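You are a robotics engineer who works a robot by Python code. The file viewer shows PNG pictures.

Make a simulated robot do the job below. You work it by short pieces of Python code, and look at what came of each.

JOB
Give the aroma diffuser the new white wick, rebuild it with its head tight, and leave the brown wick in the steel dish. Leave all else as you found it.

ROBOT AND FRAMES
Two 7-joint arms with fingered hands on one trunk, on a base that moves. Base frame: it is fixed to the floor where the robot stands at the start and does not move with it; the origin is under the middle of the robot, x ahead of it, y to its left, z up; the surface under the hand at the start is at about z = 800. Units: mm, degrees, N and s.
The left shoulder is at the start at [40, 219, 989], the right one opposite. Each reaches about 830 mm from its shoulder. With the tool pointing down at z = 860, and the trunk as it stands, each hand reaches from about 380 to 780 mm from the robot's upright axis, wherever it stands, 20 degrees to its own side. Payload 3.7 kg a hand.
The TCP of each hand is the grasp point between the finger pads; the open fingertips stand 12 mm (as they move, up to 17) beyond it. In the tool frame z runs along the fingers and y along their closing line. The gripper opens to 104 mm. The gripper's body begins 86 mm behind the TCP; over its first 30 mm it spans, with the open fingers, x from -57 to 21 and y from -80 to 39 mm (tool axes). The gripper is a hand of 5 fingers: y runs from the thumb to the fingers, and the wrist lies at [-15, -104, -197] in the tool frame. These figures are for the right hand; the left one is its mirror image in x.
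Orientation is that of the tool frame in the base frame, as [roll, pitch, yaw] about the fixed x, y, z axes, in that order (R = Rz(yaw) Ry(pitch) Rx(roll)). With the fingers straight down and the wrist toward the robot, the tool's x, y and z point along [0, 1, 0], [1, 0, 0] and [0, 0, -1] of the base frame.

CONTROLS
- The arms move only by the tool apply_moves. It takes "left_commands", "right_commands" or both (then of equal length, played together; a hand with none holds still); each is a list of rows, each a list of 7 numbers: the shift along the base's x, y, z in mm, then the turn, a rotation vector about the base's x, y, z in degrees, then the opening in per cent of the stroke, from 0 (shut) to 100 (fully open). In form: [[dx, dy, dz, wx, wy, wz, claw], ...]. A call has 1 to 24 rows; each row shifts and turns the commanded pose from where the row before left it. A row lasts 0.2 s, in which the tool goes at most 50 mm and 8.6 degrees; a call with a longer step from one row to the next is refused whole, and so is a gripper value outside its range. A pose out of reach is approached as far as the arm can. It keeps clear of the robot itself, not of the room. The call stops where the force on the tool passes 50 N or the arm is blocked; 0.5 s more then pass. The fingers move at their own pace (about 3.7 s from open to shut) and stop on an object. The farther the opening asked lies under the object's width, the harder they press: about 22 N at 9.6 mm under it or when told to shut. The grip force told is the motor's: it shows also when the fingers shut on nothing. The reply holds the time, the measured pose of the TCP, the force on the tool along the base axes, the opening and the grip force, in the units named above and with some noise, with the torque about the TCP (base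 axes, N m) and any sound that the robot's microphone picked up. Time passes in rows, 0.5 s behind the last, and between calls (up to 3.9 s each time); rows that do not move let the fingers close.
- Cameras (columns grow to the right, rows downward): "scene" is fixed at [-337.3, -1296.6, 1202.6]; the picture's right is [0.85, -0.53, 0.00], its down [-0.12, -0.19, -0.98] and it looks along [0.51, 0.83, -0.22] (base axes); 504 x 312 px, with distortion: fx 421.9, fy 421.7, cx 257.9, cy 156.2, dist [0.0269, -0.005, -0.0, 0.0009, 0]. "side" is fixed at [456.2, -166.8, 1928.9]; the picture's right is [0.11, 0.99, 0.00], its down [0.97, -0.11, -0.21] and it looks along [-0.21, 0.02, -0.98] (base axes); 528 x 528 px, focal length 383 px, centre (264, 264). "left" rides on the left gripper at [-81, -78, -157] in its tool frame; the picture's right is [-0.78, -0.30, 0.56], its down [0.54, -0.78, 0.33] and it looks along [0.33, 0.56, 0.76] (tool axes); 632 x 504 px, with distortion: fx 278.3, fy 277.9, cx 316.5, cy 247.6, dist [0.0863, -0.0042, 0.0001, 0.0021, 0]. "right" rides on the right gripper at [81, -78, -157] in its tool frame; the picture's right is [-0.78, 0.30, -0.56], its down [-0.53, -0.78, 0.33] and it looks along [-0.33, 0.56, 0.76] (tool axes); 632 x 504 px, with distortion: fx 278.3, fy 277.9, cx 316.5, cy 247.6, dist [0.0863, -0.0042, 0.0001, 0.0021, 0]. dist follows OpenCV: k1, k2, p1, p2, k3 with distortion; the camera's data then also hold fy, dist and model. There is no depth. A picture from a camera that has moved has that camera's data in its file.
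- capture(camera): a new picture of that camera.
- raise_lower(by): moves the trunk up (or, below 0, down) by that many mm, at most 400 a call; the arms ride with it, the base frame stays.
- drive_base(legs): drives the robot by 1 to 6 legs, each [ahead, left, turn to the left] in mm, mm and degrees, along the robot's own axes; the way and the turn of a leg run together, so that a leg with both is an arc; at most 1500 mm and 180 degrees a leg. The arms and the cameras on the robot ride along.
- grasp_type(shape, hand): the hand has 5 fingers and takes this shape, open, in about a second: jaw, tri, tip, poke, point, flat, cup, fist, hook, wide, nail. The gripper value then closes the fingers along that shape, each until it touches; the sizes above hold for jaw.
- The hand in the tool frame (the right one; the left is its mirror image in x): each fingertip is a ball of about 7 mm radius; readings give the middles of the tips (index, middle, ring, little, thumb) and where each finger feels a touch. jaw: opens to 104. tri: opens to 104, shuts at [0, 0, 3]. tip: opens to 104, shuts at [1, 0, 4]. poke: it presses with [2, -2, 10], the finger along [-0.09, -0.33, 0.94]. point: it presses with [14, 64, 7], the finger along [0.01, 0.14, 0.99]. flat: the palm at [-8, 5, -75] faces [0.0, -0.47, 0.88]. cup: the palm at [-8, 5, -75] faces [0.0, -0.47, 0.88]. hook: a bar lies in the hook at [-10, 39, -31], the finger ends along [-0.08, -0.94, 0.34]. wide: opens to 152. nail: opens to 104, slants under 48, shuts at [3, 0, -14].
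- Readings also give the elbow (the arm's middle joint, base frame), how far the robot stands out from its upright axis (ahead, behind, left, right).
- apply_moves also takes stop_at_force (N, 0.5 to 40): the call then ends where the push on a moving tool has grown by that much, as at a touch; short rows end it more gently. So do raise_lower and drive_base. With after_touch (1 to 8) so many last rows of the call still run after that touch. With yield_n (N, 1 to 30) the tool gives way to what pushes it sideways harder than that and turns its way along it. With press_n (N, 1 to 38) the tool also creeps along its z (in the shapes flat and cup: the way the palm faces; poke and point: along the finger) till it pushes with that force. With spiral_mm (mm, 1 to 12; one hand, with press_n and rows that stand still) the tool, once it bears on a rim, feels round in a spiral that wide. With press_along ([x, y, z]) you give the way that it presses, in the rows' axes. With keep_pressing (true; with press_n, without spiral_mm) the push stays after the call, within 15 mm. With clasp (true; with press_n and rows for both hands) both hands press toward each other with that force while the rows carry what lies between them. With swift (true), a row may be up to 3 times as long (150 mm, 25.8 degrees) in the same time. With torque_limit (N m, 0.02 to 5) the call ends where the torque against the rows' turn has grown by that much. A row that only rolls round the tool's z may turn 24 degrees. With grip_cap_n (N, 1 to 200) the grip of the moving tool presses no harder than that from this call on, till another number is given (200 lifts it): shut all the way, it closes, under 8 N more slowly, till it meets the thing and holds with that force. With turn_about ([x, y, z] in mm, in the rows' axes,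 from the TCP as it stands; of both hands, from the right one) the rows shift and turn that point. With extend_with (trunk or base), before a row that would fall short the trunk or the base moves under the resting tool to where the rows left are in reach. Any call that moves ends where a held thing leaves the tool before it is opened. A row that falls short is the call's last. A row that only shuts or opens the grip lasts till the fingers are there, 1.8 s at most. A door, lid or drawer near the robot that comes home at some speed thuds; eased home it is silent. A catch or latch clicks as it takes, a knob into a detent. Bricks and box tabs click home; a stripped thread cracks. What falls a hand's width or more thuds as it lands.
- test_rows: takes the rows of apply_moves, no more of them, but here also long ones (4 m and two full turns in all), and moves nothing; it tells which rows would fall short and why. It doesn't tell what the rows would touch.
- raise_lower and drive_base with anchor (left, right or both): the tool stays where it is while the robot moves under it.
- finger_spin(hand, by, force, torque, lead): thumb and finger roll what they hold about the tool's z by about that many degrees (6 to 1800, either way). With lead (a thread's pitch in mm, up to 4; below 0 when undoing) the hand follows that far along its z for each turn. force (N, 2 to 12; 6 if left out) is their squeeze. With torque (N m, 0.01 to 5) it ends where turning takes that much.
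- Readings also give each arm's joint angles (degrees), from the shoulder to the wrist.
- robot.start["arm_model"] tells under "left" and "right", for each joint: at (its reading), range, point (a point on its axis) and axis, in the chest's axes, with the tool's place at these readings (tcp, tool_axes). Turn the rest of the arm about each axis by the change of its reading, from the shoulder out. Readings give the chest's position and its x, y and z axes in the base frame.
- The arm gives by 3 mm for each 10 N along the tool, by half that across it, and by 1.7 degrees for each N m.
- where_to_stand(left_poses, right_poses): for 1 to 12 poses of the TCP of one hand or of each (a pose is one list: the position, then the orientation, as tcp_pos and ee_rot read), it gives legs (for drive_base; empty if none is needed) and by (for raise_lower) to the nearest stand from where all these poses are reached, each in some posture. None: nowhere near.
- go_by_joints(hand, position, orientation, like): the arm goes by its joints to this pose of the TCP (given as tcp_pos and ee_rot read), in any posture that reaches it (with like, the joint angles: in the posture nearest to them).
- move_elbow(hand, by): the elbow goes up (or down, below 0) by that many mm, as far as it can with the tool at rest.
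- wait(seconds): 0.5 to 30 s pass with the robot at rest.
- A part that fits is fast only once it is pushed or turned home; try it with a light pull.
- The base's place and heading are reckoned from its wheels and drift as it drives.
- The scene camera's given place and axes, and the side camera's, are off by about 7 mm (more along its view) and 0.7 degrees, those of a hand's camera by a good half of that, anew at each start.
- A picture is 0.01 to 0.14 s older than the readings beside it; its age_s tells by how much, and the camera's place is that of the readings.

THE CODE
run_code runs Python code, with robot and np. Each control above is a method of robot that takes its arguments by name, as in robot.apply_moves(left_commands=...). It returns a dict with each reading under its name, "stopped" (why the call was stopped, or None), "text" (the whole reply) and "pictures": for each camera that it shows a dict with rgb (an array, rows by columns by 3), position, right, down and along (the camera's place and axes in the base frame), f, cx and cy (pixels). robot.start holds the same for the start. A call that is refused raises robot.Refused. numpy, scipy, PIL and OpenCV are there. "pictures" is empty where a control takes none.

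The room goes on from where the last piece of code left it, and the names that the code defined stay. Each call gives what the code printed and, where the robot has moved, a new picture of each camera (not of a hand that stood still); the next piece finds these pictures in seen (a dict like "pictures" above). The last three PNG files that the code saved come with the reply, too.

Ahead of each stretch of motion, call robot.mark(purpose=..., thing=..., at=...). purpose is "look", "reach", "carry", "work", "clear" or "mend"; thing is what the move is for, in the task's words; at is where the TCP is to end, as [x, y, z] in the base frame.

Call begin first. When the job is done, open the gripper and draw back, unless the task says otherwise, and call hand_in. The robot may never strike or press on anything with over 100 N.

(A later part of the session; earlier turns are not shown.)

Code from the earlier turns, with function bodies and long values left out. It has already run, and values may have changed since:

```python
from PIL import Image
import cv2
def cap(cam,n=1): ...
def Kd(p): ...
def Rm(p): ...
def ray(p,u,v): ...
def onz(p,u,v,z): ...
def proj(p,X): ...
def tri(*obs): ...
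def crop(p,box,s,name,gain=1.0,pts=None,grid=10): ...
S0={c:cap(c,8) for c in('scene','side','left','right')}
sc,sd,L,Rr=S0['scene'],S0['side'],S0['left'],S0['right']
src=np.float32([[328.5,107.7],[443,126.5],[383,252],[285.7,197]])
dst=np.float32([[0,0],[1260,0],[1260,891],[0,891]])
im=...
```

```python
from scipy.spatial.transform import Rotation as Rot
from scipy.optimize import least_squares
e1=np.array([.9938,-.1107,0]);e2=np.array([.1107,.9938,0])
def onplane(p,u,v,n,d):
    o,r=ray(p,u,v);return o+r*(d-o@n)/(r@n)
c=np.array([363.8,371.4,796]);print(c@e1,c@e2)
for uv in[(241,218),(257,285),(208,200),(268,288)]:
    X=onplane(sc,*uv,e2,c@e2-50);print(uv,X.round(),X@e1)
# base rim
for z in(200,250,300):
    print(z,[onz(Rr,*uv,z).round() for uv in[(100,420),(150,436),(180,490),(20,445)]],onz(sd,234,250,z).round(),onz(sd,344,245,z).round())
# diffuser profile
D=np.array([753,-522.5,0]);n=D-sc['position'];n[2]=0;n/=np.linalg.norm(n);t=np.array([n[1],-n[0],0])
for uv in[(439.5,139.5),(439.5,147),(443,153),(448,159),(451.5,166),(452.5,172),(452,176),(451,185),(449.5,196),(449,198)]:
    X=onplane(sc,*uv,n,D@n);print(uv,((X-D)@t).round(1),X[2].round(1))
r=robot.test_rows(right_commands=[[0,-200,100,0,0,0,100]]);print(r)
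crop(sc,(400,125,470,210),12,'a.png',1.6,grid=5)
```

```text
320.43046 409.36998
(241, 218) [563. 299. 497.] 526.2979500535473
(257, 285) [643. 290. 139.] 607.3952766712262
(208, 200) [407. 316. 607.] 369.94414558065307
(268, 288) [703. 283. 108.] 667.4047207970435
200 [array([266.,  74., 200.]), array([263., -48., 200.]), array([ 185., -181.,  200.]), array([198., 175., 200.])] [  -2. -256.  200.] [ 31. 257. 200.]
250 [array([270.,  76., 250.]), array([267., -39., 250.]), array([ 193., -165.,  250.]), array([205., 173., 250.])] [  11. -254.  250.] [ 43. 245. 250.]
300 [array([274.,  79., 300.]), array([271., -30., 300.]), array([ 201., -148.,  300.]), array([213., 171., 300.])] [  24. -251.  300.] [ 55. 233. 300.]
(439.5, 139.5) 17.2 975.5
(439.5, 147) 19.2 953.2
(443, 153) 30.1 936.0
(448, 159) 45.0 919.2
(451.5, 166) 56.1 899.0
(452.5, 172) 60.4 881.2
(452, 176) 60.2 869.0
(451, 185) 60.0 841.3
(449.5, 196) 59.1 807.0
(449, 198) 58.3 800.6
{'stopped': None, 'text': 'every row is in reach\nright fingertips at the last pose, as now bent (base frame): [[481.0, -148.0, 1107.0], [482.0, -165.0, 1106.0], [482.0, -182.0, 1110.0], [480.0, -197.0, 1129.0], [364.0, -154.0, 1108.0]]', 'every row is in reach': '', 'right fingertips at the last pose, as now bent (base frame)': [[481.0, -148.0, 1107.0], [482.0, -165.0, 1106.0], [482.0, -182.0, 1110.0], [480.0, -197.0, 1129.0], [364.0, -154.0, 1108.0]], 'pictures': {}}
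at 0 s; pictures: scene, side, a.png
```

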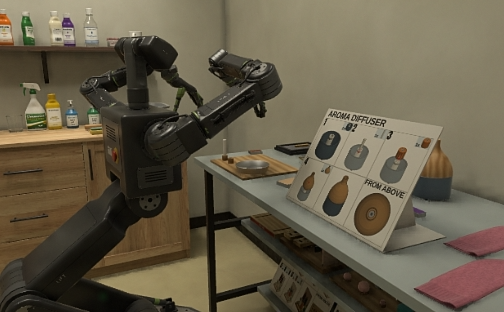

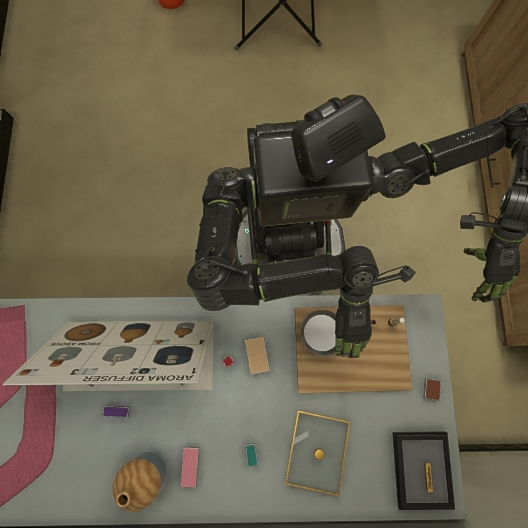

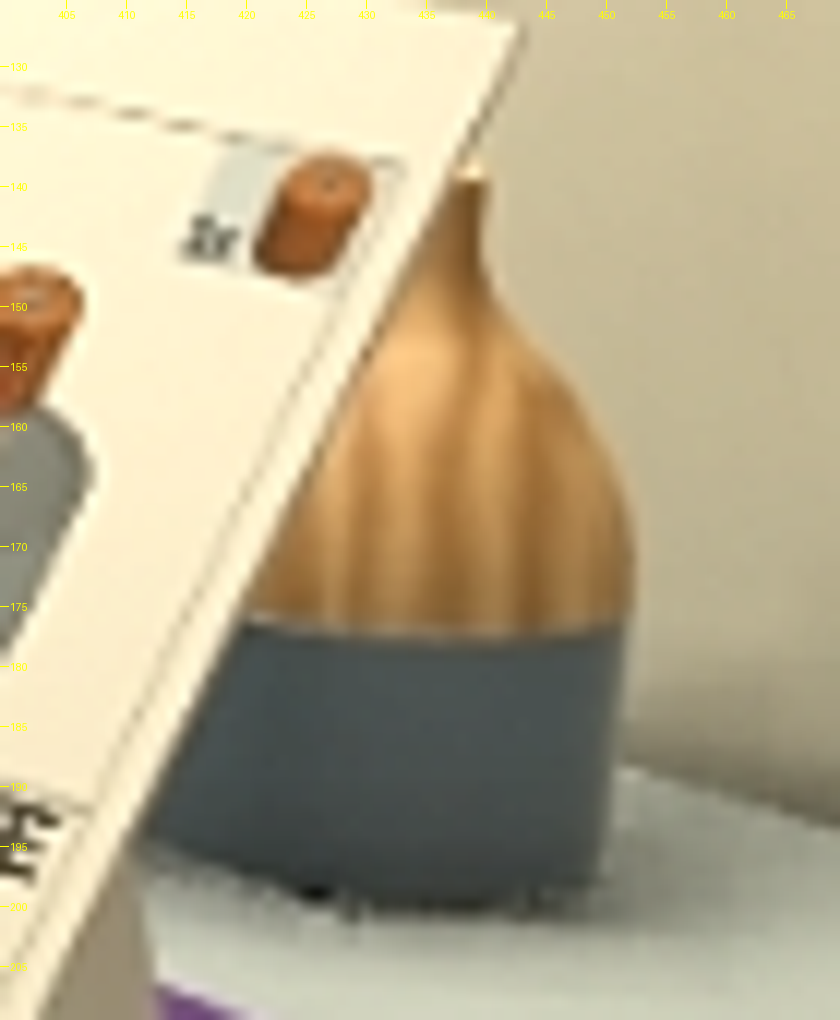

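```python
AM=robot.start['arm_model']
def rv(a,deg): return Rot.from_rotvec(np.array(a,float)/np.linalg.norm(a)*np.radians(deg)).as_matrix()
def rod(a,t):
    K=np.array([[0,-a[2],a[1]],[a[2],0,-a[0]],[-a[1],a[0],0]]);return np.eye(3)+np.sin(t)*K+(1-np.cos(t))*K@K
AMn={h:{k:np.array(v,float) for k,v in AM[h].items()} for h in AM}
for h in AMn: AMn[h]['axis']/=np.linalg.norm(AMn[h]['axis'],axis=1)[:,None]
def fk(h,q,ch=None):
    m=AMn[h];R=np.eye(3);t=np.zeros(3);pts=[]
    if ch is not None: t=np.array(ch[:3],float);R=rod([0,0,1],np.radians(ch[3]))
    for i in range(7):
        p=m['point'][i];pts.append(R@p+t)
        Ri=rod(m['axis'][i],np.radians(q[i]-m['at'][i]))
        t=R@(p-Ri@p)+t;R=R@Ri
    return R@m['tcp']+t,R@m['tool_axes'].T,np.array(pts)
def ik(h,pos,R,ch,q0,w=0.02,elb=None):
    lo,hi=AMn[h]['range'].T
    def f(q):
        p,Rq,pts=fk(h,q,ch)
        r=[p-pos,200*Rot.from_matrix(Rq@R.T).as_rotvec(),w*(q-q0)]
        if elb is not None: r.append([0.03*(pts[3][2]-elb)])
        return np.concatenate(r)
    s=least_squares(f,np.clip(q0,lo+1.1,hi-1.1),bounds=(lo+1,hi-1),max_nfev=60)
    return s.x,np.linalg.norm(s.fun[:6])
R0=np.array([[0,1,0],[1,0,0],[0,0,-1.]]).T
def Rdown(yaw): return rv([0,0,1],yaw)@R0
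def Rside(az,tilt):
    a=np.radians(az);t=np.radians(tilt);hh=np.array([np.cos(a),np.sin(a),0]);up=np.array([0,0,1.])
    z=hh*np.cos(t)-up*np.sin(t);x=-hh*np.sin(t)-up*np.cos(t);return np.array([x,np.cross(z,x),z]).T
PL=np.array([[471.7,-740.1,1063.2],[516.1,-320.9,1063.2],[368.6,-308.3,802.6],[321.8,-728.8,803]])
plp=np.array([(PL[0]*(1-a)+PL[1]*a)*(1-b)+(PL[3]*(1-a)+PL[2]*a)*b for a in np.linspace(0,1,43) for b in np.linspace(0,1,20)])
from scipy.spatial import cKDTree
plt_=cKDTree(plp)
def clear(h,q,ch):
    p,R,pts=fk(h,q,ch);s=1 if h=='right' else -1
    chain=list(pts[1:])+[p+R@np.array([-15*s,-20,-100])]
    X=np.concatenate([np.linspace(a,b,10) for a,b in zip(chain[:-1],chain[1:])])
    cam=p+R@np.array([81*s,-78,-157])
    return plt_.query(X)[0].min().round(),plt_.query(cam)[0].__round__()
qL0=np.array(robot.start['left_joint angles']);qR0=np.array(robot.start['right_joint angles'])
print(fk('left',qL0,[-1.5,2.2,988.2,0])[0], np.linalg.norm(np.diff(AMn['left']['point'],axis=0),axis=1))
def show(h,name,pos,R,ch,q0,elb=None):
    q,e=ik(h,np.array(pos,float),R,ch,q0,elb=elb);lo,hi=AMn[h]['range'].T
    print(' ',h,name,'err',round(e,1),q.round(),'margin',np.minimum(q-lo,hi-q).min().round(),'elbow',fk(h,q,ch)[2][3].round(),'clear',clear(h,q,ch));return q
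for ch in([130,-300,1170,-6],[150,-300,1130,-15],[170,-250,1170,-20],[150,-330,1200,-10]):
    print(ch)
    q=show('right','neck',[753,-522,1060],Rdown(0),ch,qR0)
    q=show('right','head',[753,-522,912],Rdown(0),ch,q)
    show('right','head20',[753,-522,912],Rdown(25),ch,q)
    show('right','park',[735,-690,890],Rdown(0),ch,q)
    q=show('left','wick',[420,212,885],Rdown(0),ch,qL0)
    q=show('left','dish',[431,30,825],Rdown(0),ch,q)
    q1=show('left','ins',[753,-522,915],Rdown(-60),ch,q)
    show('left','insup',[753,-522,1010],Rdown(-60),ch,q1)
    q=show('left','tank',[753,-522,857],Rside(-90,25),ch,q)
```

```text
[ 326.08044921  362.36787278 1008.66728476] [ 68.50007299  95.17662528 222.95456936  95.82703168 199.05994072
  55.06014893]
[130, -300, 1170, -6]
  right neck err 0.0 [ 100.   31.  -90.   75. -107.   68. -139.] margin 33.0 elbow [ 407. -699. 1219.] clear (np.float64(165.0), 230)
  right head err 0.0 [  86.   32.  -95.   76. -119.   55. -131.] margin 41.0 elbow [ 409. -702. 1150.] clear (np.float64(74.0), 171)
  right head20 err 1.7 [  91.   33. -104.   70.  -91.   41. -171.] margin 1.0 elbow [ 406. -707. 1169.] clear (np.float64(90.0), 147)
  right park err 0.0 [  82.   48.  -93.   70. -106.   45. -157.] margin 15.0 elbow [ 348. -767. 1138.] clear (np.float64(52.0), 171)
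  left wick err 0.0 [ 17. 126. -78. 118.  74.  10.  29.] margin 21.0 elbow [ 174.  183. 1335.] clear (np.float64(406.0), 469)
  left dish err 0.0 [ 41. 103. -92. 141.   3. -42.  92.] margin 3.0 elbow [ 192.  227. 1209.] clear (np.float64(359.0), 282)
  left ins err 8.5 [ 82. -22. -76.  10.  89. -50. -28.] margin 1.0 elbow [ 461. -254. 1137.] clear (np.float64(72.0), 136)
  left insup err 7.0 [ 93. -22. -85.  10. 102. -58. -26.] margin 1.0 elbow [ 463. -255. 1188.] clear (np.float64(133.0), 171)
  left tank err 0.0 [ 60.   2. -83.  48.  28.  -5. 111.] margin 25.0 elbow [ 467. -124. 1015.] clear (np.float64(129.0), 180)
[150, -300, 1130, -15]
  right neck err 0.0 [ 102.   18.  -87.   66. -103.   71. -145.] margin 27.0 elbow [ 400. -680. 1197.] clear (np.float64(149.0), 230)
  right head err 0.0 [  89.   21.  -93.   72. -115.   58. -136.] margin 36.0 elbow [ 400. -693. 1124.] clear (np.float64(57.0), 171)
  right head20 err 7.4 [  93.   22. -101.   68.  -90.   45. -171.] margin 1.0 elbow [ 395. -701. 1144.] clear (np.float64(71.0), 144)
  right park err 0.0 [  85.   37.  -89.   66. -104.   51. -161.] margin 11.0 elbow [ 343. -760. 1106.] clear (np.float64(35.0), 171)
  left wick err 0.1 [  71.  146. -101.  120.  110.  -28.  -25.] margin 1.0 elbow [  64.  148. 1211.] clear (np.float64(346.0), 469)
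  left dish err 24.6 [ 102.  146. -126.  143.   53.  -46.   20.] margin 1.0 elbow [  57.  147. 1066.] clear (np.float64(346.0), 307)
  left ins err 0.1 [ 89.   4. -93.  50.  91. -50.   1.] margin 27.0 elbow [ 553. -179. 1126.] clear (np.float64(135.0), 146)
  left insup err 0.0 [ 98.   3. -89.  47.  96. -59.  -1.] margin 26.0 elbow [ 548. -184. 1175.] clear (np.float64(167.0), 179)
  left tank err 0.0 [  84.   17. -121.   74.  155.   25.   23.] margin 9.0 elbow [ 559. -108. 1087.] clear (np.float64(148.0), 181)
[170, -250, 1170, -20]
  right neck err 0.0 [  98.   20.  -87.   68. -103.   66. -149.] margin 23.0 elbow [ 385. -658. 1215.] clear (np.float64(165.0), 230)
  right head err 0.0 [  85.   20.  -93.   69. -115.   53. -142.] margin 30.0 elbow [ 385. -662. 1141.] clear (np.float64(66.0), 171)
  right head20 err 19.7 [  93.   22. -108.   69.  -90.   37. -171.] margin 1.0 elbow [ 382. -668. 1178.] clear (np.float64(87.0), 136)
  right park err 2.7 [  87.   32. -103.   58.  -90.   40. -171.] margin 1.0 elbow [ 343. -708. 1152.] clear (np.float64(59.0), 170)
  left wick err 0.0 [  44.  144. -115.  129.   71.   11.   18.] margin 3.0 elbow [ 186.  190. 1343.] clear (np.float64(366.0), 469)
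  left dish err 35.6 [  92.  146. -145.  143.   12.  -27.   51.] margin 1.0 elbow [ 105.  204. 1148.] clear (np.float64(366.0), 315)
  left ins err 0.1 [ 85.   4. -93.  51.  83. -47.   9.] margin 27.0 elbow [ 581. -164. 1143.] clear (np.float64(156.0), 146)
  left insup err 0.0 [ 94.   5. -90.  52.  88. -56.   9.] margin 28.0 elbow [ 582. -162. 1192.] clear (np.float64(196.0), 179)
  left tank err 0.1 [  81.   12. -126.   71.  156.   32.   28.] margin 8.0 elbow [ 589. -115. 1110.] clear (np.float64(152.0), 181)
[150, -330, 1200, -10]
  right neck err 0.0 [  98.   25.  -92.   77. -109.   66. -132.] margin 40.0 elbow [ 419. -720. 1241.] clear (np.float64(182.0), 230)
  right head err 0.0 [  84.   24.  -98.   76. -123.   54. -125.] margin 41.0 elbow [ 423. -715. 1167.] clear (np.float64(89.0), 171)
  right head20 err 0.0 [  81.   26.  -92.   70. -104.   46. -167.] margin 5.0 elbow [ 414. -726. 1153.] clear (np.float64(77.0), 148)
  right park err 0.0 [  81.   42.  -97.   73. -112.   42. -148.] margin 24.0 elbow [ 359. -791. 1160.] clear (np.float64(68.0), 171)
  left wick err 0.0 [ 20. 124. -93. 111.  70.  20.  29.] margin 23.0 elbow [ 220.  157. 1351.] clear (np.float64(375.0), 469)
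  left dish err 0.1 [ -9. 109. -66. 136. 147.  43. -46.] margin 8.0 elbow [ 301.  175. 1284.] clear (np.float64(359.0), 282)
  left ins err 0.0 [  87.   -1. -106.   45.  104.  -40.   -8.] margin 22.0 elbow [ 534. -201. 1178.] clear (np.float64(140.0), 146)
  left insup err 0.0 [  96.    1. -104.   49.  107.  -47.   -5.] margin 24.0 elbow [ 536. -192. 1232.] clear (np.float64(195.0), 179)
  left tank err 0.0 [ 56.  14. -84.  61. 163.   9. -24.] margin 1.0 elbow [ 493. -109. 1027.] clear (np.float64(139.0), 181)
at 0 s; pictures: none, as the robot has not moved
```

```python
def ike(h,pos,R,ch,q0,ez):
    lo,hi=AMn[h]['range'].T
    def f(q):
        p,Rq,pts=fk(h,q,ch)
        return np.concatenate([p-pos,200*Rot.from_matrix(Rq@R.T).as_rotvec(),.002*(q-q0),[.1*(pts[3][2]-ez)]])
    s=least_squares(f,np.clip(q0,lo+1.1,hi-1.1),bounds=(lo+1,hi-1),max_nfev=80)
    return s.x,np.linalg.norm(s.fun[:6])
for ch in([150,-350,1215,-8],[160,-370,1215,-6]):
  print(ch)
  for pos in([753,-522,912],[735,-690,890]):
    for yaw in(-20,0,20):
        for ez in(1170,1230,1280):
            q,e=ike('right',np.array(pos,float),Rdown(yaw),ch,np.array([84,24,-98,76,-123,54,-125.]),ez)
            print(pos,yaw,ez,round(e,1),q.round(),fk('right',q,ch)[2][3].round(),clear('right',q,ch))
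  q=show('left','wick',[420,212,885],Rdown(0),ch,qL0)
  show('left','wickup',[420,212,985],Rdown(0),ch,q)
  q=show('left','dish',[431,30,825],Rdown(0),ch,q)
  q1=show('left','ins',[753,-522,915],Rdown(-60),ch,q)
  q=show('left','tank',[753,-522,857],Rside(-90,25),ch,q1)
```

```text
[150, -350, 1215, -8]
[753, -522, 912] -20 1170 0.0 [  82.   19.  -98.   75. -132.   68. -100.] [ 446. -703. 1170.] (np.float64(94.0), 201)
[753, -522, 912] -20 1230 0.0 [  95.   16. -119.   75. -120.   57.  -91.] [ 456. -685. 1230.] (np.float64(131.0), 201)
[753, -522, 912] -20 1280 0.0 [ 105.    8. -138.   75. -107.   45.  -84.] [ 461. -647. 1280.] (np.float64(145.0), 201)
[753, -522, 912] 0 1170 0.0 [  82.   24.  -97.   77. -127.   55. -121.] [ 434. -727. 1170.] (np.float64(92.0), 171)
[753, -522, 912] 0 1230 0.0 [  95.   21. -119.   77. -117.   43. -112.] [ 445. -711. 1230.] (np.float64(129.0), 171)
[753, -522, 912] 0 1280 0.0 [ 105.   13. -138.   77. -108.   31. -104.] [ 453. -674. 1280.] (np.float64(145.0), 171)
[753, -522, 912] 20 1170 0.0 [  82.   27.  -96.   74. -111.   44. -152.] [ 427. -739. 1170.] (np.float64(92.0), 151)
[753, -522, 912] 20 1230 0.0 [  95.   23. -120.   74.  -99.   31. -146.] [ 439. -723. 1230.] (np.float64(132.0), 151)
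[753, -522, 912] 20 1280 0.0 [ 105.   15. -141.   74.  -81.   17. -146.] [ 450. -685. 1280.] (np.float64(152.0), 151)
[735, -690, 890] -20 1170 0.0 [  81.   40.  -99.   78. -130.   54. -113.] [ 381. -797. 1170.] (np.float64(75.0), 201)
[735, -690, 890] -20 1230 0.0 [  96.   35. -125.   78. -120.   43. -102.] [ 401. -780. 1230.] (np.float64(108.0), 201)
[735, -690, 890] -20 1280 0.0 [ 105.   27. -146.   78. -113.   31.  -93.] [ 420. -745. 1275.] (np.float64(126.0), 201)
[735, -690, 890] 0 1170 0.0 [  80.   43.  -98.   76. -117.   42. -142.] [ 369. -809. 1170.] (np.float64(77.0), 171)
[735, -690, 890] 0 1230 0.0 [  96.   38. -126.   76. -107.   29. -133.] [ 389. -792. 1230.] (np.float64(106.0), 171)
[735, -690, 890] 0 1280 0.1 [ 105.   31. -146.   76.  -99.   18. -126.] [ 408. -763. 1270.] (np.float64(124.0), 171)
[735, -690, 890] 20 1170 12.0 [  88.   43. -111.   73.  -93.   30. -171.] [ 373. -809. 1197.] (np.float64(93.0), 146)
[735, -690, 890] 20 1230 12.0 [  92.   41. -119.   73.  -88.   26. -171.] [ 379. -804. 1213.] (np.float64(100.0), 146)
[735, -690, 890] 20 1280 12.3 [  95.   40. -125.   73.  -84.   23. -171.] [ 383. -799. 1226.] (np.float64(106.0), 146)
  left wick err 0.0 [ 13. 119. -88. 105.  69.  23.  32.] margin 28.0 elbow [ 228.  147. 1351.] clear (np.float64(379.0), 469)
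  left wickup err 0.0 [  2. 136. -82. 110.  61.  33.  49.] margin 11.0 elbow [ 247.   90. 1433.] clear (np.float64(379.0), 489)
  left dish err 0.1 [-17. 108. -58. 131. 145.  40. -44.] margin 13.0 elbow [ 295.  159. 1291.] clear (np.float64(359.0), 282)
  left ins err 0.0 [  83.   -0. -100.   45.   98.  -41.   -9.] margin 23.0 elbow [ 528. -205. 1173.] clear (np.float64(133.0), 146)
  left tank err 0.0 [ 58.  14. -91.  58. 131.   7.  13.] margin 33.0 elbow [ 490. -123. 1049.] clear (np.float64(131.0), 181)
[160, -370, 1215, -6]
[753, -522, 912] -20 1170 0.0 [  82.   21.  -98.   80. -133.   71.  -96.] [ 465. -720. 1170.] (np.float64(99.0), 201)
[753, -522, 912] -20 1230 0.0 [  95.   17. -118.   80. -122.   60.  -87.] [ 475. -703. 1230.] (np.float64(137.0), 201)
[753, -522, 912] -20 1280 0.0 [ 104.   10. -136.   80. -111.   49.  -80.] [ 479. -667. 1280.] (np.float64(149.0), 201)
[753, -522, 912] 0 1170 0.0 [  82.   26.  -97.   82. -129.   58. -116.] [ 452. -746. 1170.] (np.float64(96.0), 171)
[753, -522, 912] 0 1230 0.0 [  95.   23. -118.   82. -121.   47. -107.] [ 463. -730. 1230.] (np.float64(135.0), 171)
[753, -522, 912] 0 1280 0.0 [ 105.   15. -136.   82. -114.   35.  -98.] [ 470. -696. 1280.] (np.float64(149.0), 171)
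[753, -522, 912] 20 1170 0.0 [  81.   29.  -96.   79. -116.   46. -145.] [ 443. -760. 1170.] (np.float64(96.0), 151)
[753, -522, 912] 20 1230 0.0 [  95.   25. -119.   79. -107.   33. -137.] [ 456. -745. 1230.] (np.float64(137.0), 151)
[753, -522, 912] 20 1280 0.0 [ 105.   18. -138.   79.  -97.   21. -131.] [ 465. -710. 1280.] (np.float64(156.0), 151)
[735, -690, 890] -20 1170 0.0 [  80.   43.  -99.   85. -133.   57. -108.] [ 395. -820. 1170.] (np.float64(80.0), 201)
[735, -690, 890] -20 1230 0.0 [  96.   38. -124.   84. -125.   47.  -97.] [ 414. -804. 1230.] (np.float64(112.0), 201)
[735, -690, 890] -20 1280 0.0 [ 107.   29. -145.   84. -119.   35.  -86.] [ 434. -768. 1280.] (np.float64(131.0), 201)
[735, -690, 890] 0 1170 0.0 [  80.   47.  -98.   83. -122.   44. -134.] [ 380. -834. 1170.] (np.float64(84.0), 171)
[735, -690, 890] 0 1230 0.0 [  96.   42. -125.   83. -116.   32. -124.] [ 401. -819. 1230.] (np.float64(111.0), 171)
[735, -690, 890] 0 1280 0.0 [ 107.   34. -146.   83. -113.   21. -112.] [ 422. -787. 1277.] (np.float64(129.0), 171)
[735, -690, 890] 20 1170 2.2 [  83.   47. -103.   77.  -97.   34. -171.] [ 380. -836. 1182.] (np.float64(99.0), 151)
[735, -690, 890] 20 1230 1.8 [  95.   43. -124.   77.  -85.   25. -171.] [ 395. -824. 1223.] (np.float64(116.0), 151)
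[735, -690, 890] 20 1280 3.4 [ 101.   40. -135.   78.  -78.   19. -171.] [ 405. -812. 1247.] (np.float64(124.0), 150)
  left wick err 0.0 [  84.  126. -114.  101.  113.  -27.  -38.] margin 21.0 elbow [  81.  126. 1227.] clear (np.float64(369.0), 469)
  left wickup err 0.0 [ 76. 132. -94. 106. 114. -40. -31.] margin 15.0 elbow [  58.  110. 1261.] clear (np.float64(369.0), 489)
  left dish err 0.0 [ 123.  146. -143.  129.   46.  -47.    5.] margin 1.0 elbow [  36.   50. 1064.] clear (np.float64(359.0), 282)
  left ins err 0.1 [ 83.   2. -99.  51.  94. -41.  -7.] margin 25.0 elbow [ 534. -199. 1172.] clear (np.float64(136.0), 146)
  left tank err 0.1 [ 37.   8. -49.  61.  61. -16.  44.] margin 31.0 elbow [ 427. -150.  973.] clear (np.float64(113.0), 181)
at 0 s; pictures: none, as the robot has not moved
```

```python
ST=dict(robot.start)
def upd(r,hs=('left','right'),pr=True):
    ST.update({k:v for k,v in r.items() if k not in('pictures',)})
    if pr:
        print('stopped:',r['stopped'],'t',r.get('clock'),'chest',r.get('chest position'),r.get('robot x, y, heading'))
        for h in hs:
            print(' ',h,*[f"{k}={r.get(h+'_'+k)}" for k in('tcp_pos','ee_rot','force','moment','width','finger_force','joint angles','elbow')])
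        ex={k:v for k,v in r.items() if k not in robot.start}
        if ex: print('  extra',ex)
    return r
robot.mark(purpose='reach',thing='diffuser cover',at=[575,-363,1239])
r=upd(robot.raise_lower(by=230))
if not r['stopped']:
    r=upd(robot.drive_base(legs=[[174,-339,-8]]))
```

```text
stopped: None t 3.4 chest [0.8, 2.1, 1218.5] [-0.9, -0.1, 0.1]
  left tcp_pos=[328.8, 364.2, 1235.6] ee_rot=[180.0, 0.0, 90.0] force=[0.2, 0.4, -1.7] moment=[0.01, 0.02, 0.01] width=103.6 finger_force=0.1 joint angles=[35.7, 110.8, 1.8, 123.6, 107.8, -78.9, 32.4] elbow=[-11.0, 516.9, 1320.5]
  right tcp_pos=[424.2, 47.7, 1238.2] ee_rot=[-180.0, 0.1, 90.0] force=[-0.4, -0.4, -0.5] moment=[0.01, -0.02, 0.0] width=103.8 finger_force=0.0 joint angles=[120.0, 10.6, -80.7, 97.6, -95.9, 98.8, -93.9] elbow=[308.5, -255.8, 1378.2]
stopped: None t 6.3 chest [153.8, -349.5, 1218.2] [156.2, -352.8, -7.9]
  left tcp_pos=[526.5, -34.9, 1237.2] ee_rot=[-179.8, -0.1, 82.4] force=[0.6, -0.3, 0.7] moment=[0.0, 0.01, 0.01] width=103.6 finger_force=0.1 joint angles=[35.4, 111.0, 2.1, 123.6, 107.9, -78.9, 32.5] elbow=[210.3, 162.0, 1320.6]
  right tcp_pos=[577.9, -361.8, 1239.8] ee_rot=[-179.9, 0.1, 82.2] force=[-0.2, 0.0, 0.3] moment=[0.04, 0.01, -0.01] width=103.8 finger_force=0.0 joint angles=[119.9, 10.6, -80.7, 97.6, -95.9, 98.8, -94.0] elbow=[424.6, -648.3, 1381.8]
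at 6 s; pictures: scene, right, left, side
```

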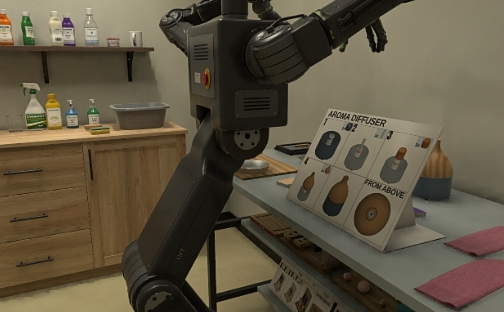

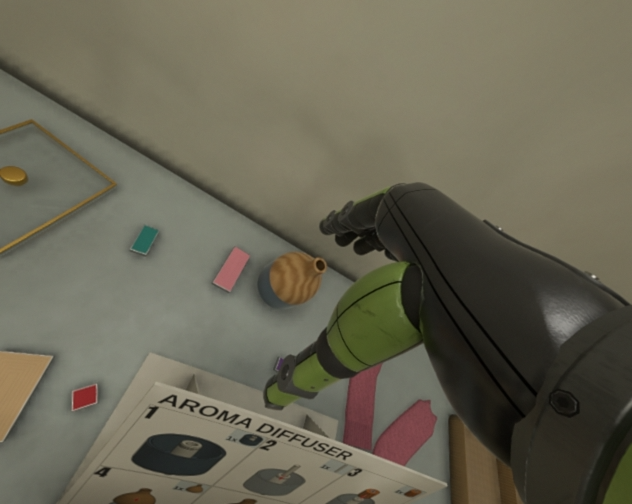

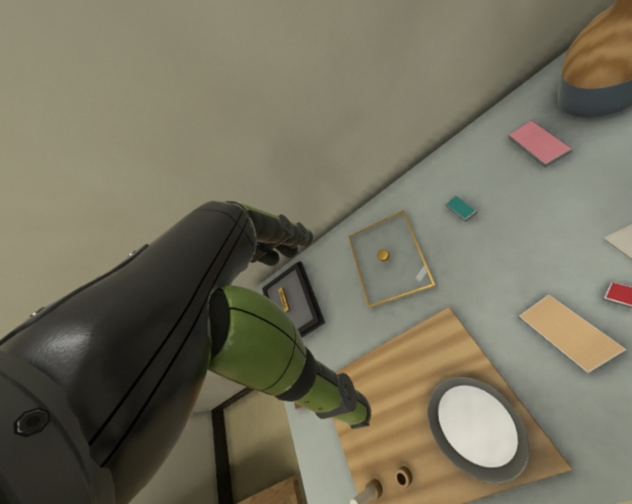

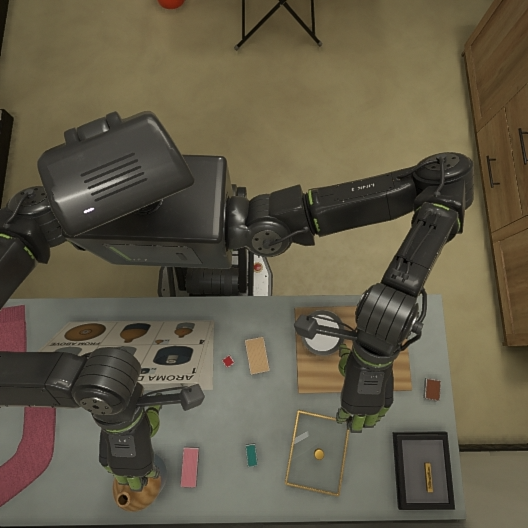

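```python
def pose(h):
    return np.array(ST[h+'_tcp_pos'],float),Rot.from_euler('xyz',ST[h+'_ee_rot'],degrees=True).as_matrix()
r=robot.capture(camera='right');print([k for k in r],r['text'])
S1={c:cap(c,6) for c in('side','left','right')}
crop(S1['right'],(200,220,350,320),8,'a.png',1.4,pts=proj(S1['right'],[[753,-522,975]]))
crop(S1['left'],(432,0,632,230),5,'b.png',1.4)
crop(S1['right'],(100,380,450,504),3.6,'c.png',1.4,grid=20)
```

```text
['stopped', 'text', 'taken', 'pictures'] taken
at 6 s; pictures: a.png, b.png, c.png
```

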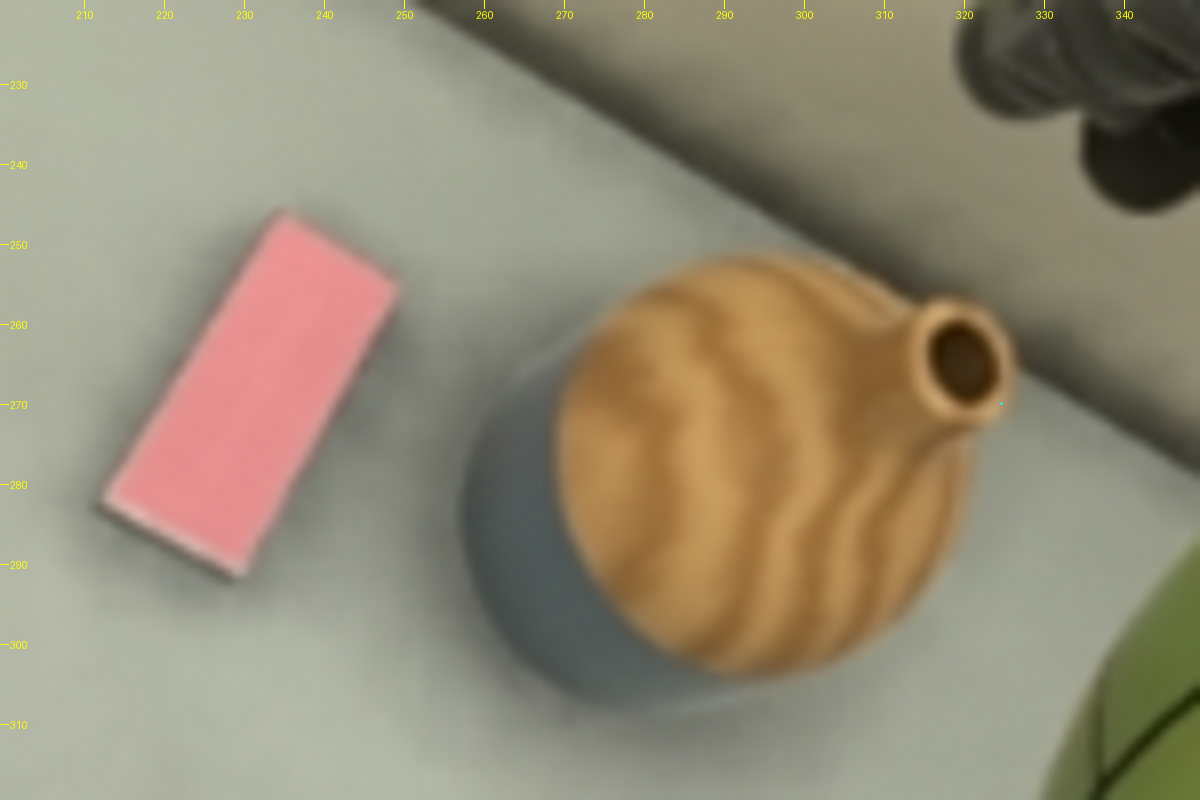

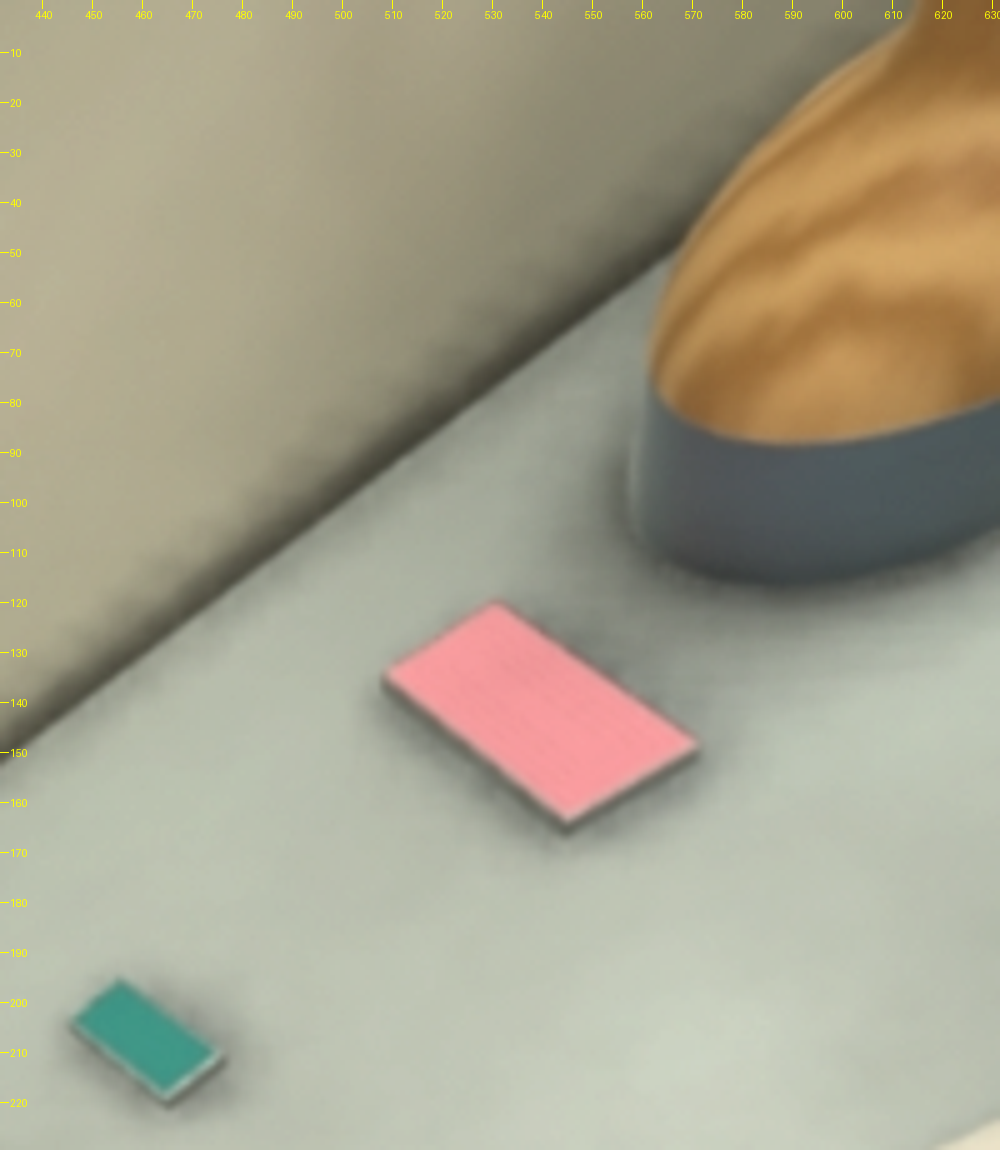

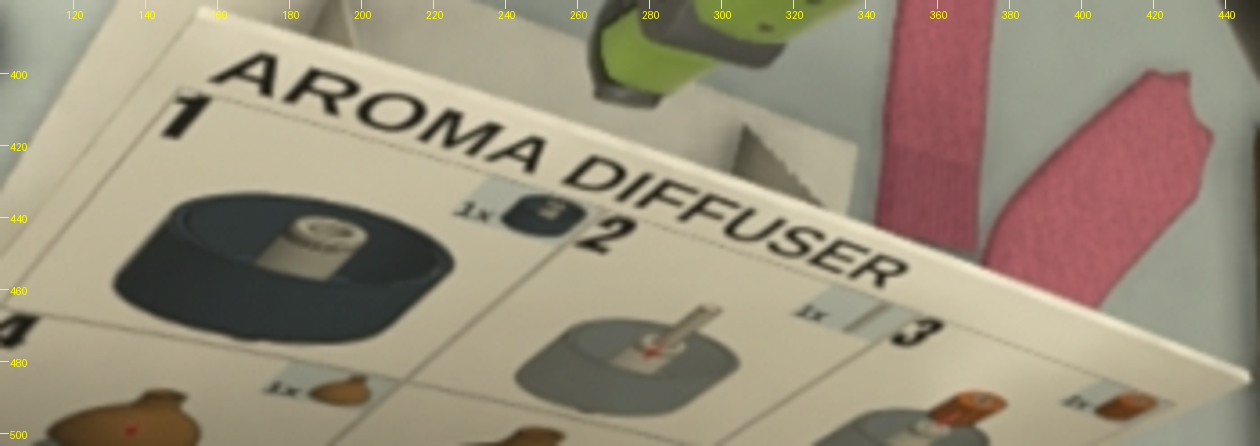

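```python
from scipy.spatial.transform import Slerp
from scipy.ndimage import gaussian_filter1d
OP={'left':100.,'right':100.}
def dense(h,wps,blend=25,start=None):
    p0,Rs=pose(h) if start is None else start
    Ps=[p0];RR=[Rs];Os=[OP[h]]
    for w in wps:
        Ps.append(np.array(w[0],float));RR.append(RR[-1] if len(w)<2 or w[1] is None else w[1]);Os.append(Os[-1] if len(w)<3 or w[2] is None else w[2])
    Ps=np.array(Ps);rr=Rot.from_matrix(np.array(RR))
    Ls=[max(np.linalg.norm(Ps[i+1]-Ps[i]),np.degrees((rr[i+1]*rr[i].inv()).magnitude())*50/8.4,1e-3) for i in range(len(Ps)-1)]
    s=np.r_[0,np.cumsum(Ls)];u=np.linspace(0,s[-1],400)
    X=np.array([np.interp(u,s,Ps[:,k]) for k in range(3)]).T
    if len(wps)>1 and blend>0:
        sg=blend/(u[1]-u[0]);Xe=np.concatenate([2*X[0]-X[:0:-1],X,2*X[-1]-X[-2::-1]]);X=gaussian_filter1d(Xe,min(sg,95),axis=0)[399:799]
    return u,X,Slerp(s,rr),lambda x:np.interp(x,s,Os)
def prof(n):
    w=np.ones(n)
    if n>=6: w[[0,-1]]=.4;w[[1,-2]]=.8
    elif n>=3: w[[0,-1]]=.6
    return np.r_[0,np.cumsum(w)]/w.sum()
def mkrows(left=None,right=None,v=42,blend=25,nmin=1):
    Dn={h:dense(h,w,blend) for h,w in(('left',left),('right',right)) if w}
    Lm=max(d[0][-1] for d in Dn.values());n=nmin
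    while np.diff(prof(n)).max()*Lm>v: n+=1
    out={}
    for h,(u,X,sl,of) in Dn.items():
        t=np.clip(prof(n)*u[-1],0,u[-1]);Pp=np.array([np.interp(t,u,X[:,k]) for k in range(3)]).T;Q=sl(t)
        out[h+'_commands']=[[float(x) for x in(*(Pp[i+1]-Pp[i]),*np.degrees((Q[i+1]*Q[i].inv()).as_rotvec()),of(t[i+1]))] for i in range(n)]
    return out
def chest():
    a=np.array(ST['chest axes'][0]);return [*ST['chest position'],np.degrees(np.arctan2(a[1],a[0]))]
def sim(rows,every=3):
    for k,rs in rows.items():
        h=k.split('_')[0];p,R=pose(h);q=np.array(ST[h+'_joint angles'],float)
        for i,x in enumerate(rs):
            p=p+x[:3];R=Rot.from_rotvec(np.radians(x[3:6])).as_matrix()@R
            q,e=ik(h,p,R,chest(),q)
            if i%every==0 or i==len(rs)-1: print(h,i,p.round(),round(e,1),q.round(),fk(h,q,chest())[2][3].round(),clear(h,q,chest()))
    print(robot.test_rows(**{k:v[:24] for k,v in rows.items()})['text'])
def go(left=None,right=None,v=42,blend=25,nmin=1,**kw):
    rows=mkrows(left,right,v,blend,nmin);n=len(next(iter(rows.values())))
    for i in range(0,n,24):
        r=robot.apply_moves(**{k:x[i:i+24] for k,x in rows.items()},**kw)
        upd(r,[k.split('_')[0] for k in rows])
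        if r['stopped']: break
    return r
print(onz(S1['right'],319.9,264.7,975))
for a,b in[((212.5,281.5),(545,163.5)),((229.5,290.8),(571,148.5)),((249.3,255.4),(531,119.5)),((235.3,245.7),(508.3,134.8))]: print(tri((S1['right'],*a),(S1['left'],*b)),onz(S1['right'],*a,810).round(1),onz(S1['left'],*b,810).round(1))
print([onz(sd,*uv,810).round(1) for uv in[(183,447.3),(198,447.8),(195.5,486.5),(180.3,486.3)]])
print('wall',[(onz(S1['right'],*uv,800)@e1).round() for uv in[(256,222),(345,274)]],(onz(S1['left'],434,148,800)@e1).round())
RT=Rside(-90,25);T=np.array([757,-515,857.])
rows=mkrows(left=[(T-125*RT[:,2],RT,100)],right=[([750,-515,1075],Rdown(-4),65)]);sim(rows)
```

```text
[ 758.88496048 -509.07738979  975.        ]
(array([ 700.3, -362.8,  813.1]), [4.3, 4.3]) [ 705.6 -361.9  810. ] [ 697.3 -365.2  810. ]
(array([ 695.5, -402. ,  811.4]), [4.1, 4.1]) [ 699.9 -401.   810. ] [ 692.1 -403.8  810. ]
(array([ 786.7, -413.4,  817.2]), [3.3, 3.3]) [ 793.6 -414.3  810. ] [ 787.4 -417.8  810. ]
(array([ 799.2, -378.9,  805.5]), [4.1, 4.1]) [ 801.3 -376.9  810. ] [ 792.  -377.5  810. ]
[array([ 693.4, -414.1,  810. ]), array([ 699.2, -373.8,  810. ]), array([ 793.4, -387.4,  810. ]), array([ 788.5, -427.5,  810. ])]
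wall [np.float64(929.0), np.float64(943.0)] 923.0
left 0 [ 533.  -46. 1227.] 0.0 [ 34. 110.   2. 124. 107. -77.  35.] [ 219.  162. 1321.] (np.float64(378.0), 392)
left 3 [ 582. -122. 1159.] 0.0 [  8. 110.   9. 128.  99. -53.  51.] [ 267.  154. 1332.] (np.float64(310.0), 318)
left 6 [ 633. -205. 1086.] 0.0 [-29. 119.  22. 125.  79. -25.  79.] [ 351.  119. 1351.] (np.float64(230.0), 240)
left 9 [ 685. -287. 1012.] 0.1 [-65. 128.  42. 113.  19. -14. 142.] [ 445.   75. 1292.] (np.float64(187.0), 173)
left 12 [ 736. -369.  939.] 83.2 [-65. 146.  36. 103.  10. -12. 171.] [ 494.   -7. 1319.] (np.float64(169.0), 176)
left 14 [ 757. -402.  910.] 131.1 [-65. 146.  37. 103.  13. -12. 171.] [ 494.   -8. 1319.] (np.float64(170.0), 184)
right 0 [ 583. -366. 1235.] 0.0 [119.  11. -81.  97. -97.  98. -95.] [ 429. -651. 1375.] (np.float64(277.0), 332)
right 3 [ 619. -398. 1200.] 0.0 [ 114.   16.  -85.   98. -102.   93.  -99.] [ 434. -679. 1349.] (np.float64(254.0), 297)
right 6 [ 658. -433. 1164.] 0.0 [ 110.   20.  -88.   97. -106.   87. -105.] [ 435. -703. 1321.] (np.float64(240.0), 268)
right 9 [ 696. -467. 1127.] 0.0 [ 105.   23.  -91.   92. -110.   80. -112.] [ 435. -720. 1295.] (np.float64(234.0), 249)
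right 12 [ 735. -501. 1090.] 0.0 [ 100.   25.  -93.   86. -113.   73. -119.] [ 436. -729. 1271.] (np.float64(210.0), 241)
right 14 [ 750. -515. 1075.] 0.0 [  99.   25.  -93.   82. -113.   70. -122.] [ 437. -730. 1261.] (np.float64(200.0), 241)
left hand would fall short: row 11, 12, 13, 14, 15 (row 11: joint 1, 7 at its end (1 is at the shoulder); short by 18.0 mm and 2.0 degrees; another posture of the arm reaches the last pose; with extend_with the robot looks for a place from which the rows are in reach)
left fingertips at the last pose, as now bent (base frame): [[813.0, -407.0, 916.0], [814.0, -401.0, 900.0], [815.0, -390.0, 886.0], [812.0, -367.0, 880.0], [696.0, -404.0, 910.0]]
right fingertips at the last pose, as now bent (base frame): [[806.0, -512.0, 1072.0], [806.0, -529.0, 1071.0], [805.0, -546.0, 1075.0], [802.0, -561.0, 1094.0], [689.0, -510.0, 1073.0]]
at 6 s; pictures: scene, side
```

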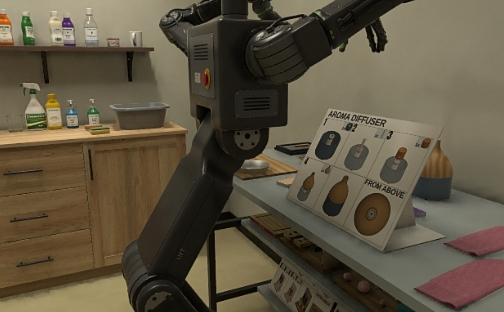

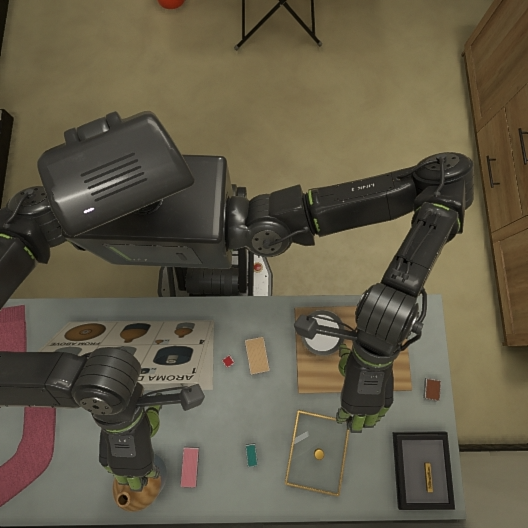

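```python
ch=chest()
qn=np.array([65,20,-100,65,90,-20,10.])
keys=[('pre',T-125*RT[:,2],RT),('tank',T,RT),('tank-80',T,Rside(-80,25)),('sidewick',[757,-515,905],RT),('sideup',[757,-515,1000],RT),('ins-60',[757,-515,915],Rdown(-60)),('ins-30',[757,-515,915],Rdown(-30)),('ins-10',[757,-515,915],Rdown(-10)),
('dish-30',[435,10,825],Rdown(-30)),('dish-60',[435,10,825],Rdown(-60)),('wick0',[425,222,885],Rdown(0)),('wick-30',[425,222,885],Rdown(-30)),('wick30',[425,222,885],Rdown(30))]
for n,p,R in keys:
    for ez in(1000,1070,1140,1200):
        q,e=ike('left',np.array(p,float),R,ch,qn,ez)
        print(n,ez,round(e,1),q.round(),fk('left',q,ch)[2][3].round(),clear('left',q,ch))
```

```text
pre 1000 0.0 [ 38.  28. -49.  78.  68. -20.  50.] [ 426.  -32. 1000.] (np.float64(187.0), 166)
pre 1070 0.3 [ 60.  35. -87.  78. 163.   4. -19.] [ 477.   -6. 1083.] (np.float64(189.0), 166)
pre 1140 0.0 [  75.   33. -113.   78.  112.   15.   48.] [ 506.  -19. 1140.] (np.float64(189.0), 166)
pre 1200 0.0 [  89.   23. -141.   78.  115.   30.   66.] [ 531.  -66. 1200.] (np.float64(183.0), 166)
tank 1000 0.7 [ 52.  13. -80.  58. 163.   3. -30.] [ 477. -119. 1030.] (np.float64(135.0), 183)
tank 1070 0.0 [  62.   13. -101.   58.  118.   11.   35.] [ 502. -122. 1070.] (np.float64(135.0), 184)
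tank 1140 0.0 [  78.    4. -139.   58.  124.   29.   64.] [ 529. -171. 1140.] (np.float64(114.0), 184)
tank 1200 0.7 [  81.    1. -146.   58.  127.   32.   68.] [ 530. -184. 1151.] (np.float64(108.0), 183)
tank-80 1000 0.2 [ 46.  12. -72.  64. 163.  18. -35.] [ 457. -121. 1005.] (np.float64(112.0), 169)
tank-80 1070 0.0 [  62.   13. -103.   64.  149.   25.    9.] [ 503. -124. 1070.] (np.float64(115.0), 169)
tank-80 1140 0.0 [  78.    4. -136.   64.  150.   36.   42.] [ 528. -172. 1140.] (np.float64(97.0), 169)
tank-80 1200 0.6 [  82.   -0. -146.   64.  152.   39.   50.] [ 529. -194. 1158.] (np.float64(87.0), 169)
sidewick 1000 2.2 [ 61.  18. -90.  67. 163.  10. -17.] [ 501.  -98. 1072.] (np.float64(131.0), 171)
sidewick 1070 0.3 [ 63.  18. -92.  67. 163.  10. -16.] [ 504.  -99. 1078.] (np.float64(130.0), 172)
sidewick 1140 0.0 [  77.   14. -119.   67.  134.   19.   37.] [ 530. -121. 1140.] (np.float64(124.0), 172)
sidewick 1200 0.1 [  89.    3. -146.   67.  134.   32.   64.] [ 537. -175. 1196.] (np.float64(112.0), 172)
sideup 1000 6.7 [  83.   21. -110.   79.  163.   16.    5.] [ 533.  -86. 1176.] (np.float64(127.0), 184)
sideup 1070 4.4 [  85.   20. -112.   79.  163.   17.    8.] [ 534.  -89. 1185.] (np.float64(127.0), 185)
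sideup 1140 2.1 [  87.   20. -115.   80.  163.   17.   10.] [ 536.  -92. 1194.] (np.float64(128.0), 187)
sideup 1200 0.1 [  88.   19. -117.   80.  163.   18.   12.] [ 537.  -95. 1202.] (np.float64(128.0), 187)
ins-60 1000 1.3 [ 55. -18. -12.  47.  19. -71. -32.] [ 464. -275. 1063.] (np.float64(15.0), 147)
ins-60 1070 0.0 [ 58. -12. -28.  46.  33. -68. -25.] [ 481. -249. 1070.] (np.float64(42.0), 149)
ins-60 1140 0.0 [ 75.   0. -81.  46.  79. -49. -10.] [ 525. -198. 1140.] (np.float64(119.0), 149)
ins-60 1200 0.0 [  88.   -1. -114.   46.  114.  -35.  -13.] [ 532. -207. 1200.] (np.float64(149.0), 149)
ins-30 1000 0.7 [ 49. -21. -17.  56.  -3. -71.   5.] [ 439. -288. 1040.] (np.float64(5.0), 155)
ins-30 1070 0.0 [ 59.  -6. -51.  56.  25. -67.  25.] [ 490. -225. 1070.] (np.float64(49.0), 156)
ins-30 1140 0.0 [ 75.   0. -85.  56.  52. -56.  41.] [ 524. -199. 1140.] (np.float64(104.0), 156)
ins-30 1200 0.0 [  88.   -1. -110.   56.   71.  -44.   50.] [ 532. -208. 1200.] (np.float64(134.0), 156)
ins-10 1000 0.8 [ 50. -22. -24.  54. -13. -75.  31.] [ 438. -296. 1046.] (np.float64(4.0), 176)
ins-10 1070 0.0 [ 59. -11. -50.  53.  11. -75.  46.] [ 480. -252. 1070.] (np.float64(22.0), 177)
ins-10 1140 0.0 [ 75.  -5. -85.  53.  42. -66.  64.] [ 518. -225. 1140.] (np.float64(88.0), 177)
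ins-10 1200 0.0 [  88.   -6. -111.   53.   64.  -55.   73.] [ 525. -235. 1200.] (np.float64(127.0), 177)
dish-30 1000 0.7 [ 129.  146. -143.  125.   69.  -56.  -34.] [  60.   72. 1046.] (np.float64(347.0), 318)
dish-30 1070 0.0 [ 125.  141. -144.  125.   70.  -50.  -31.] [  63.   91. 1070.] (np.float64(347.0), 318)
dish-30 1140 0.0 [ 110.  128. -144.  125.   71.  -33.  -22.] [  91.  139. 1140.] (np.float64(347.0), 318)
dish-30 1200 0.0 [  92.  116. -138.  125.   65.  -18.   -8.] [ 137.  166. 1200.] (np.float64(347.0), 318)
dish-60 1000 0.1 [ 143.  146. -142.  115.   81.  -80.  -67.] [ 106.   66. 1006.] (np.float64(349.0), 373)
dish-60 1070 0.0 [ 131.  134. -145.  115.   89.  -64.  -65.] [ 106.  116. 1070.] (np.float64(349.0), 373)
dish-60 1140 0.0 [ 115.  121. -144.  115.  100.  -47.  -67.] [ 131.  154. 1140.] (np.float64(349.0), 373)
dish-60 1200 0.0 [  93.  110. -134.  115.  114.  -32.  -74.] [ 172.  174. 1200.] (np.float64(349.0), 373)
wick0 1000 0.6 [ 137.  146. -114.  103.   73.  -71.  -32.] [  84.   74. 1029.] (np.float64(378.0), 478)
wick0 1070 0.0 [ 127.  142. -117.  103.   80.  -61.  -30.] [  65.   93. 1070.] (np.float64(378.0), 477)
wick0 1140 0.0 [ 109.  135. -118.  103.   90.  -46.  -28.] [  58.  120. 1140.] (np.float64(378.0), 477)
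wick0 1200 0.0 [  93.  130. -117.  103.  102.  -33.  -30.] [  70.  139. 1200.] (np.float64(378.0), 477)
wick-30 1000 0.0 [ 154.  143. -112.   89.   76.  -97.  -67.] [ 152.   80. 1000.] (np.float64(378.0), 532)
wick-30 1070 0.0 [ 132.  135. -117.   89.   95.  -77.  -65.] [ 105.  115. 1070.] (np.float64(378.0), 532)
wick-30 1140 0.0 [ 113.  128. -119.   89.  111.  -62.  -69.] [  95.  140. 1140.] (np.float64(378.0), 532)
wick-30 1200 0.0 [  94.  122. -117.   89.  128.  -50.  -77.] [ 107.  156. 1200.] (np.float64(378.0), 532)
wick30 1000 1.2 [ 128.  146. -120.  114.   51.  -61.   14.] [  57.   77. 1055.] (np.float64(378.0), 440)
wick30 1070 0.0 [ 125.  145. -120.  114.   52.  -58.   16.] [  51.   83. 1070.] (np.float64(378.0), 440)
wick30 1140 0.0 [ 108.  137. -120.  114.   54.  -46.   28.] [  48.  114. 1140.] (np.float64(378.0), 440)
wick30 1200 0.0 [  93.  131. -118.  114.   52.  -35.   40.] [  63.  135. 1200.] (np.float64(378.0), 440)
at 6 s; pictures: none, as the robot has not moved
```

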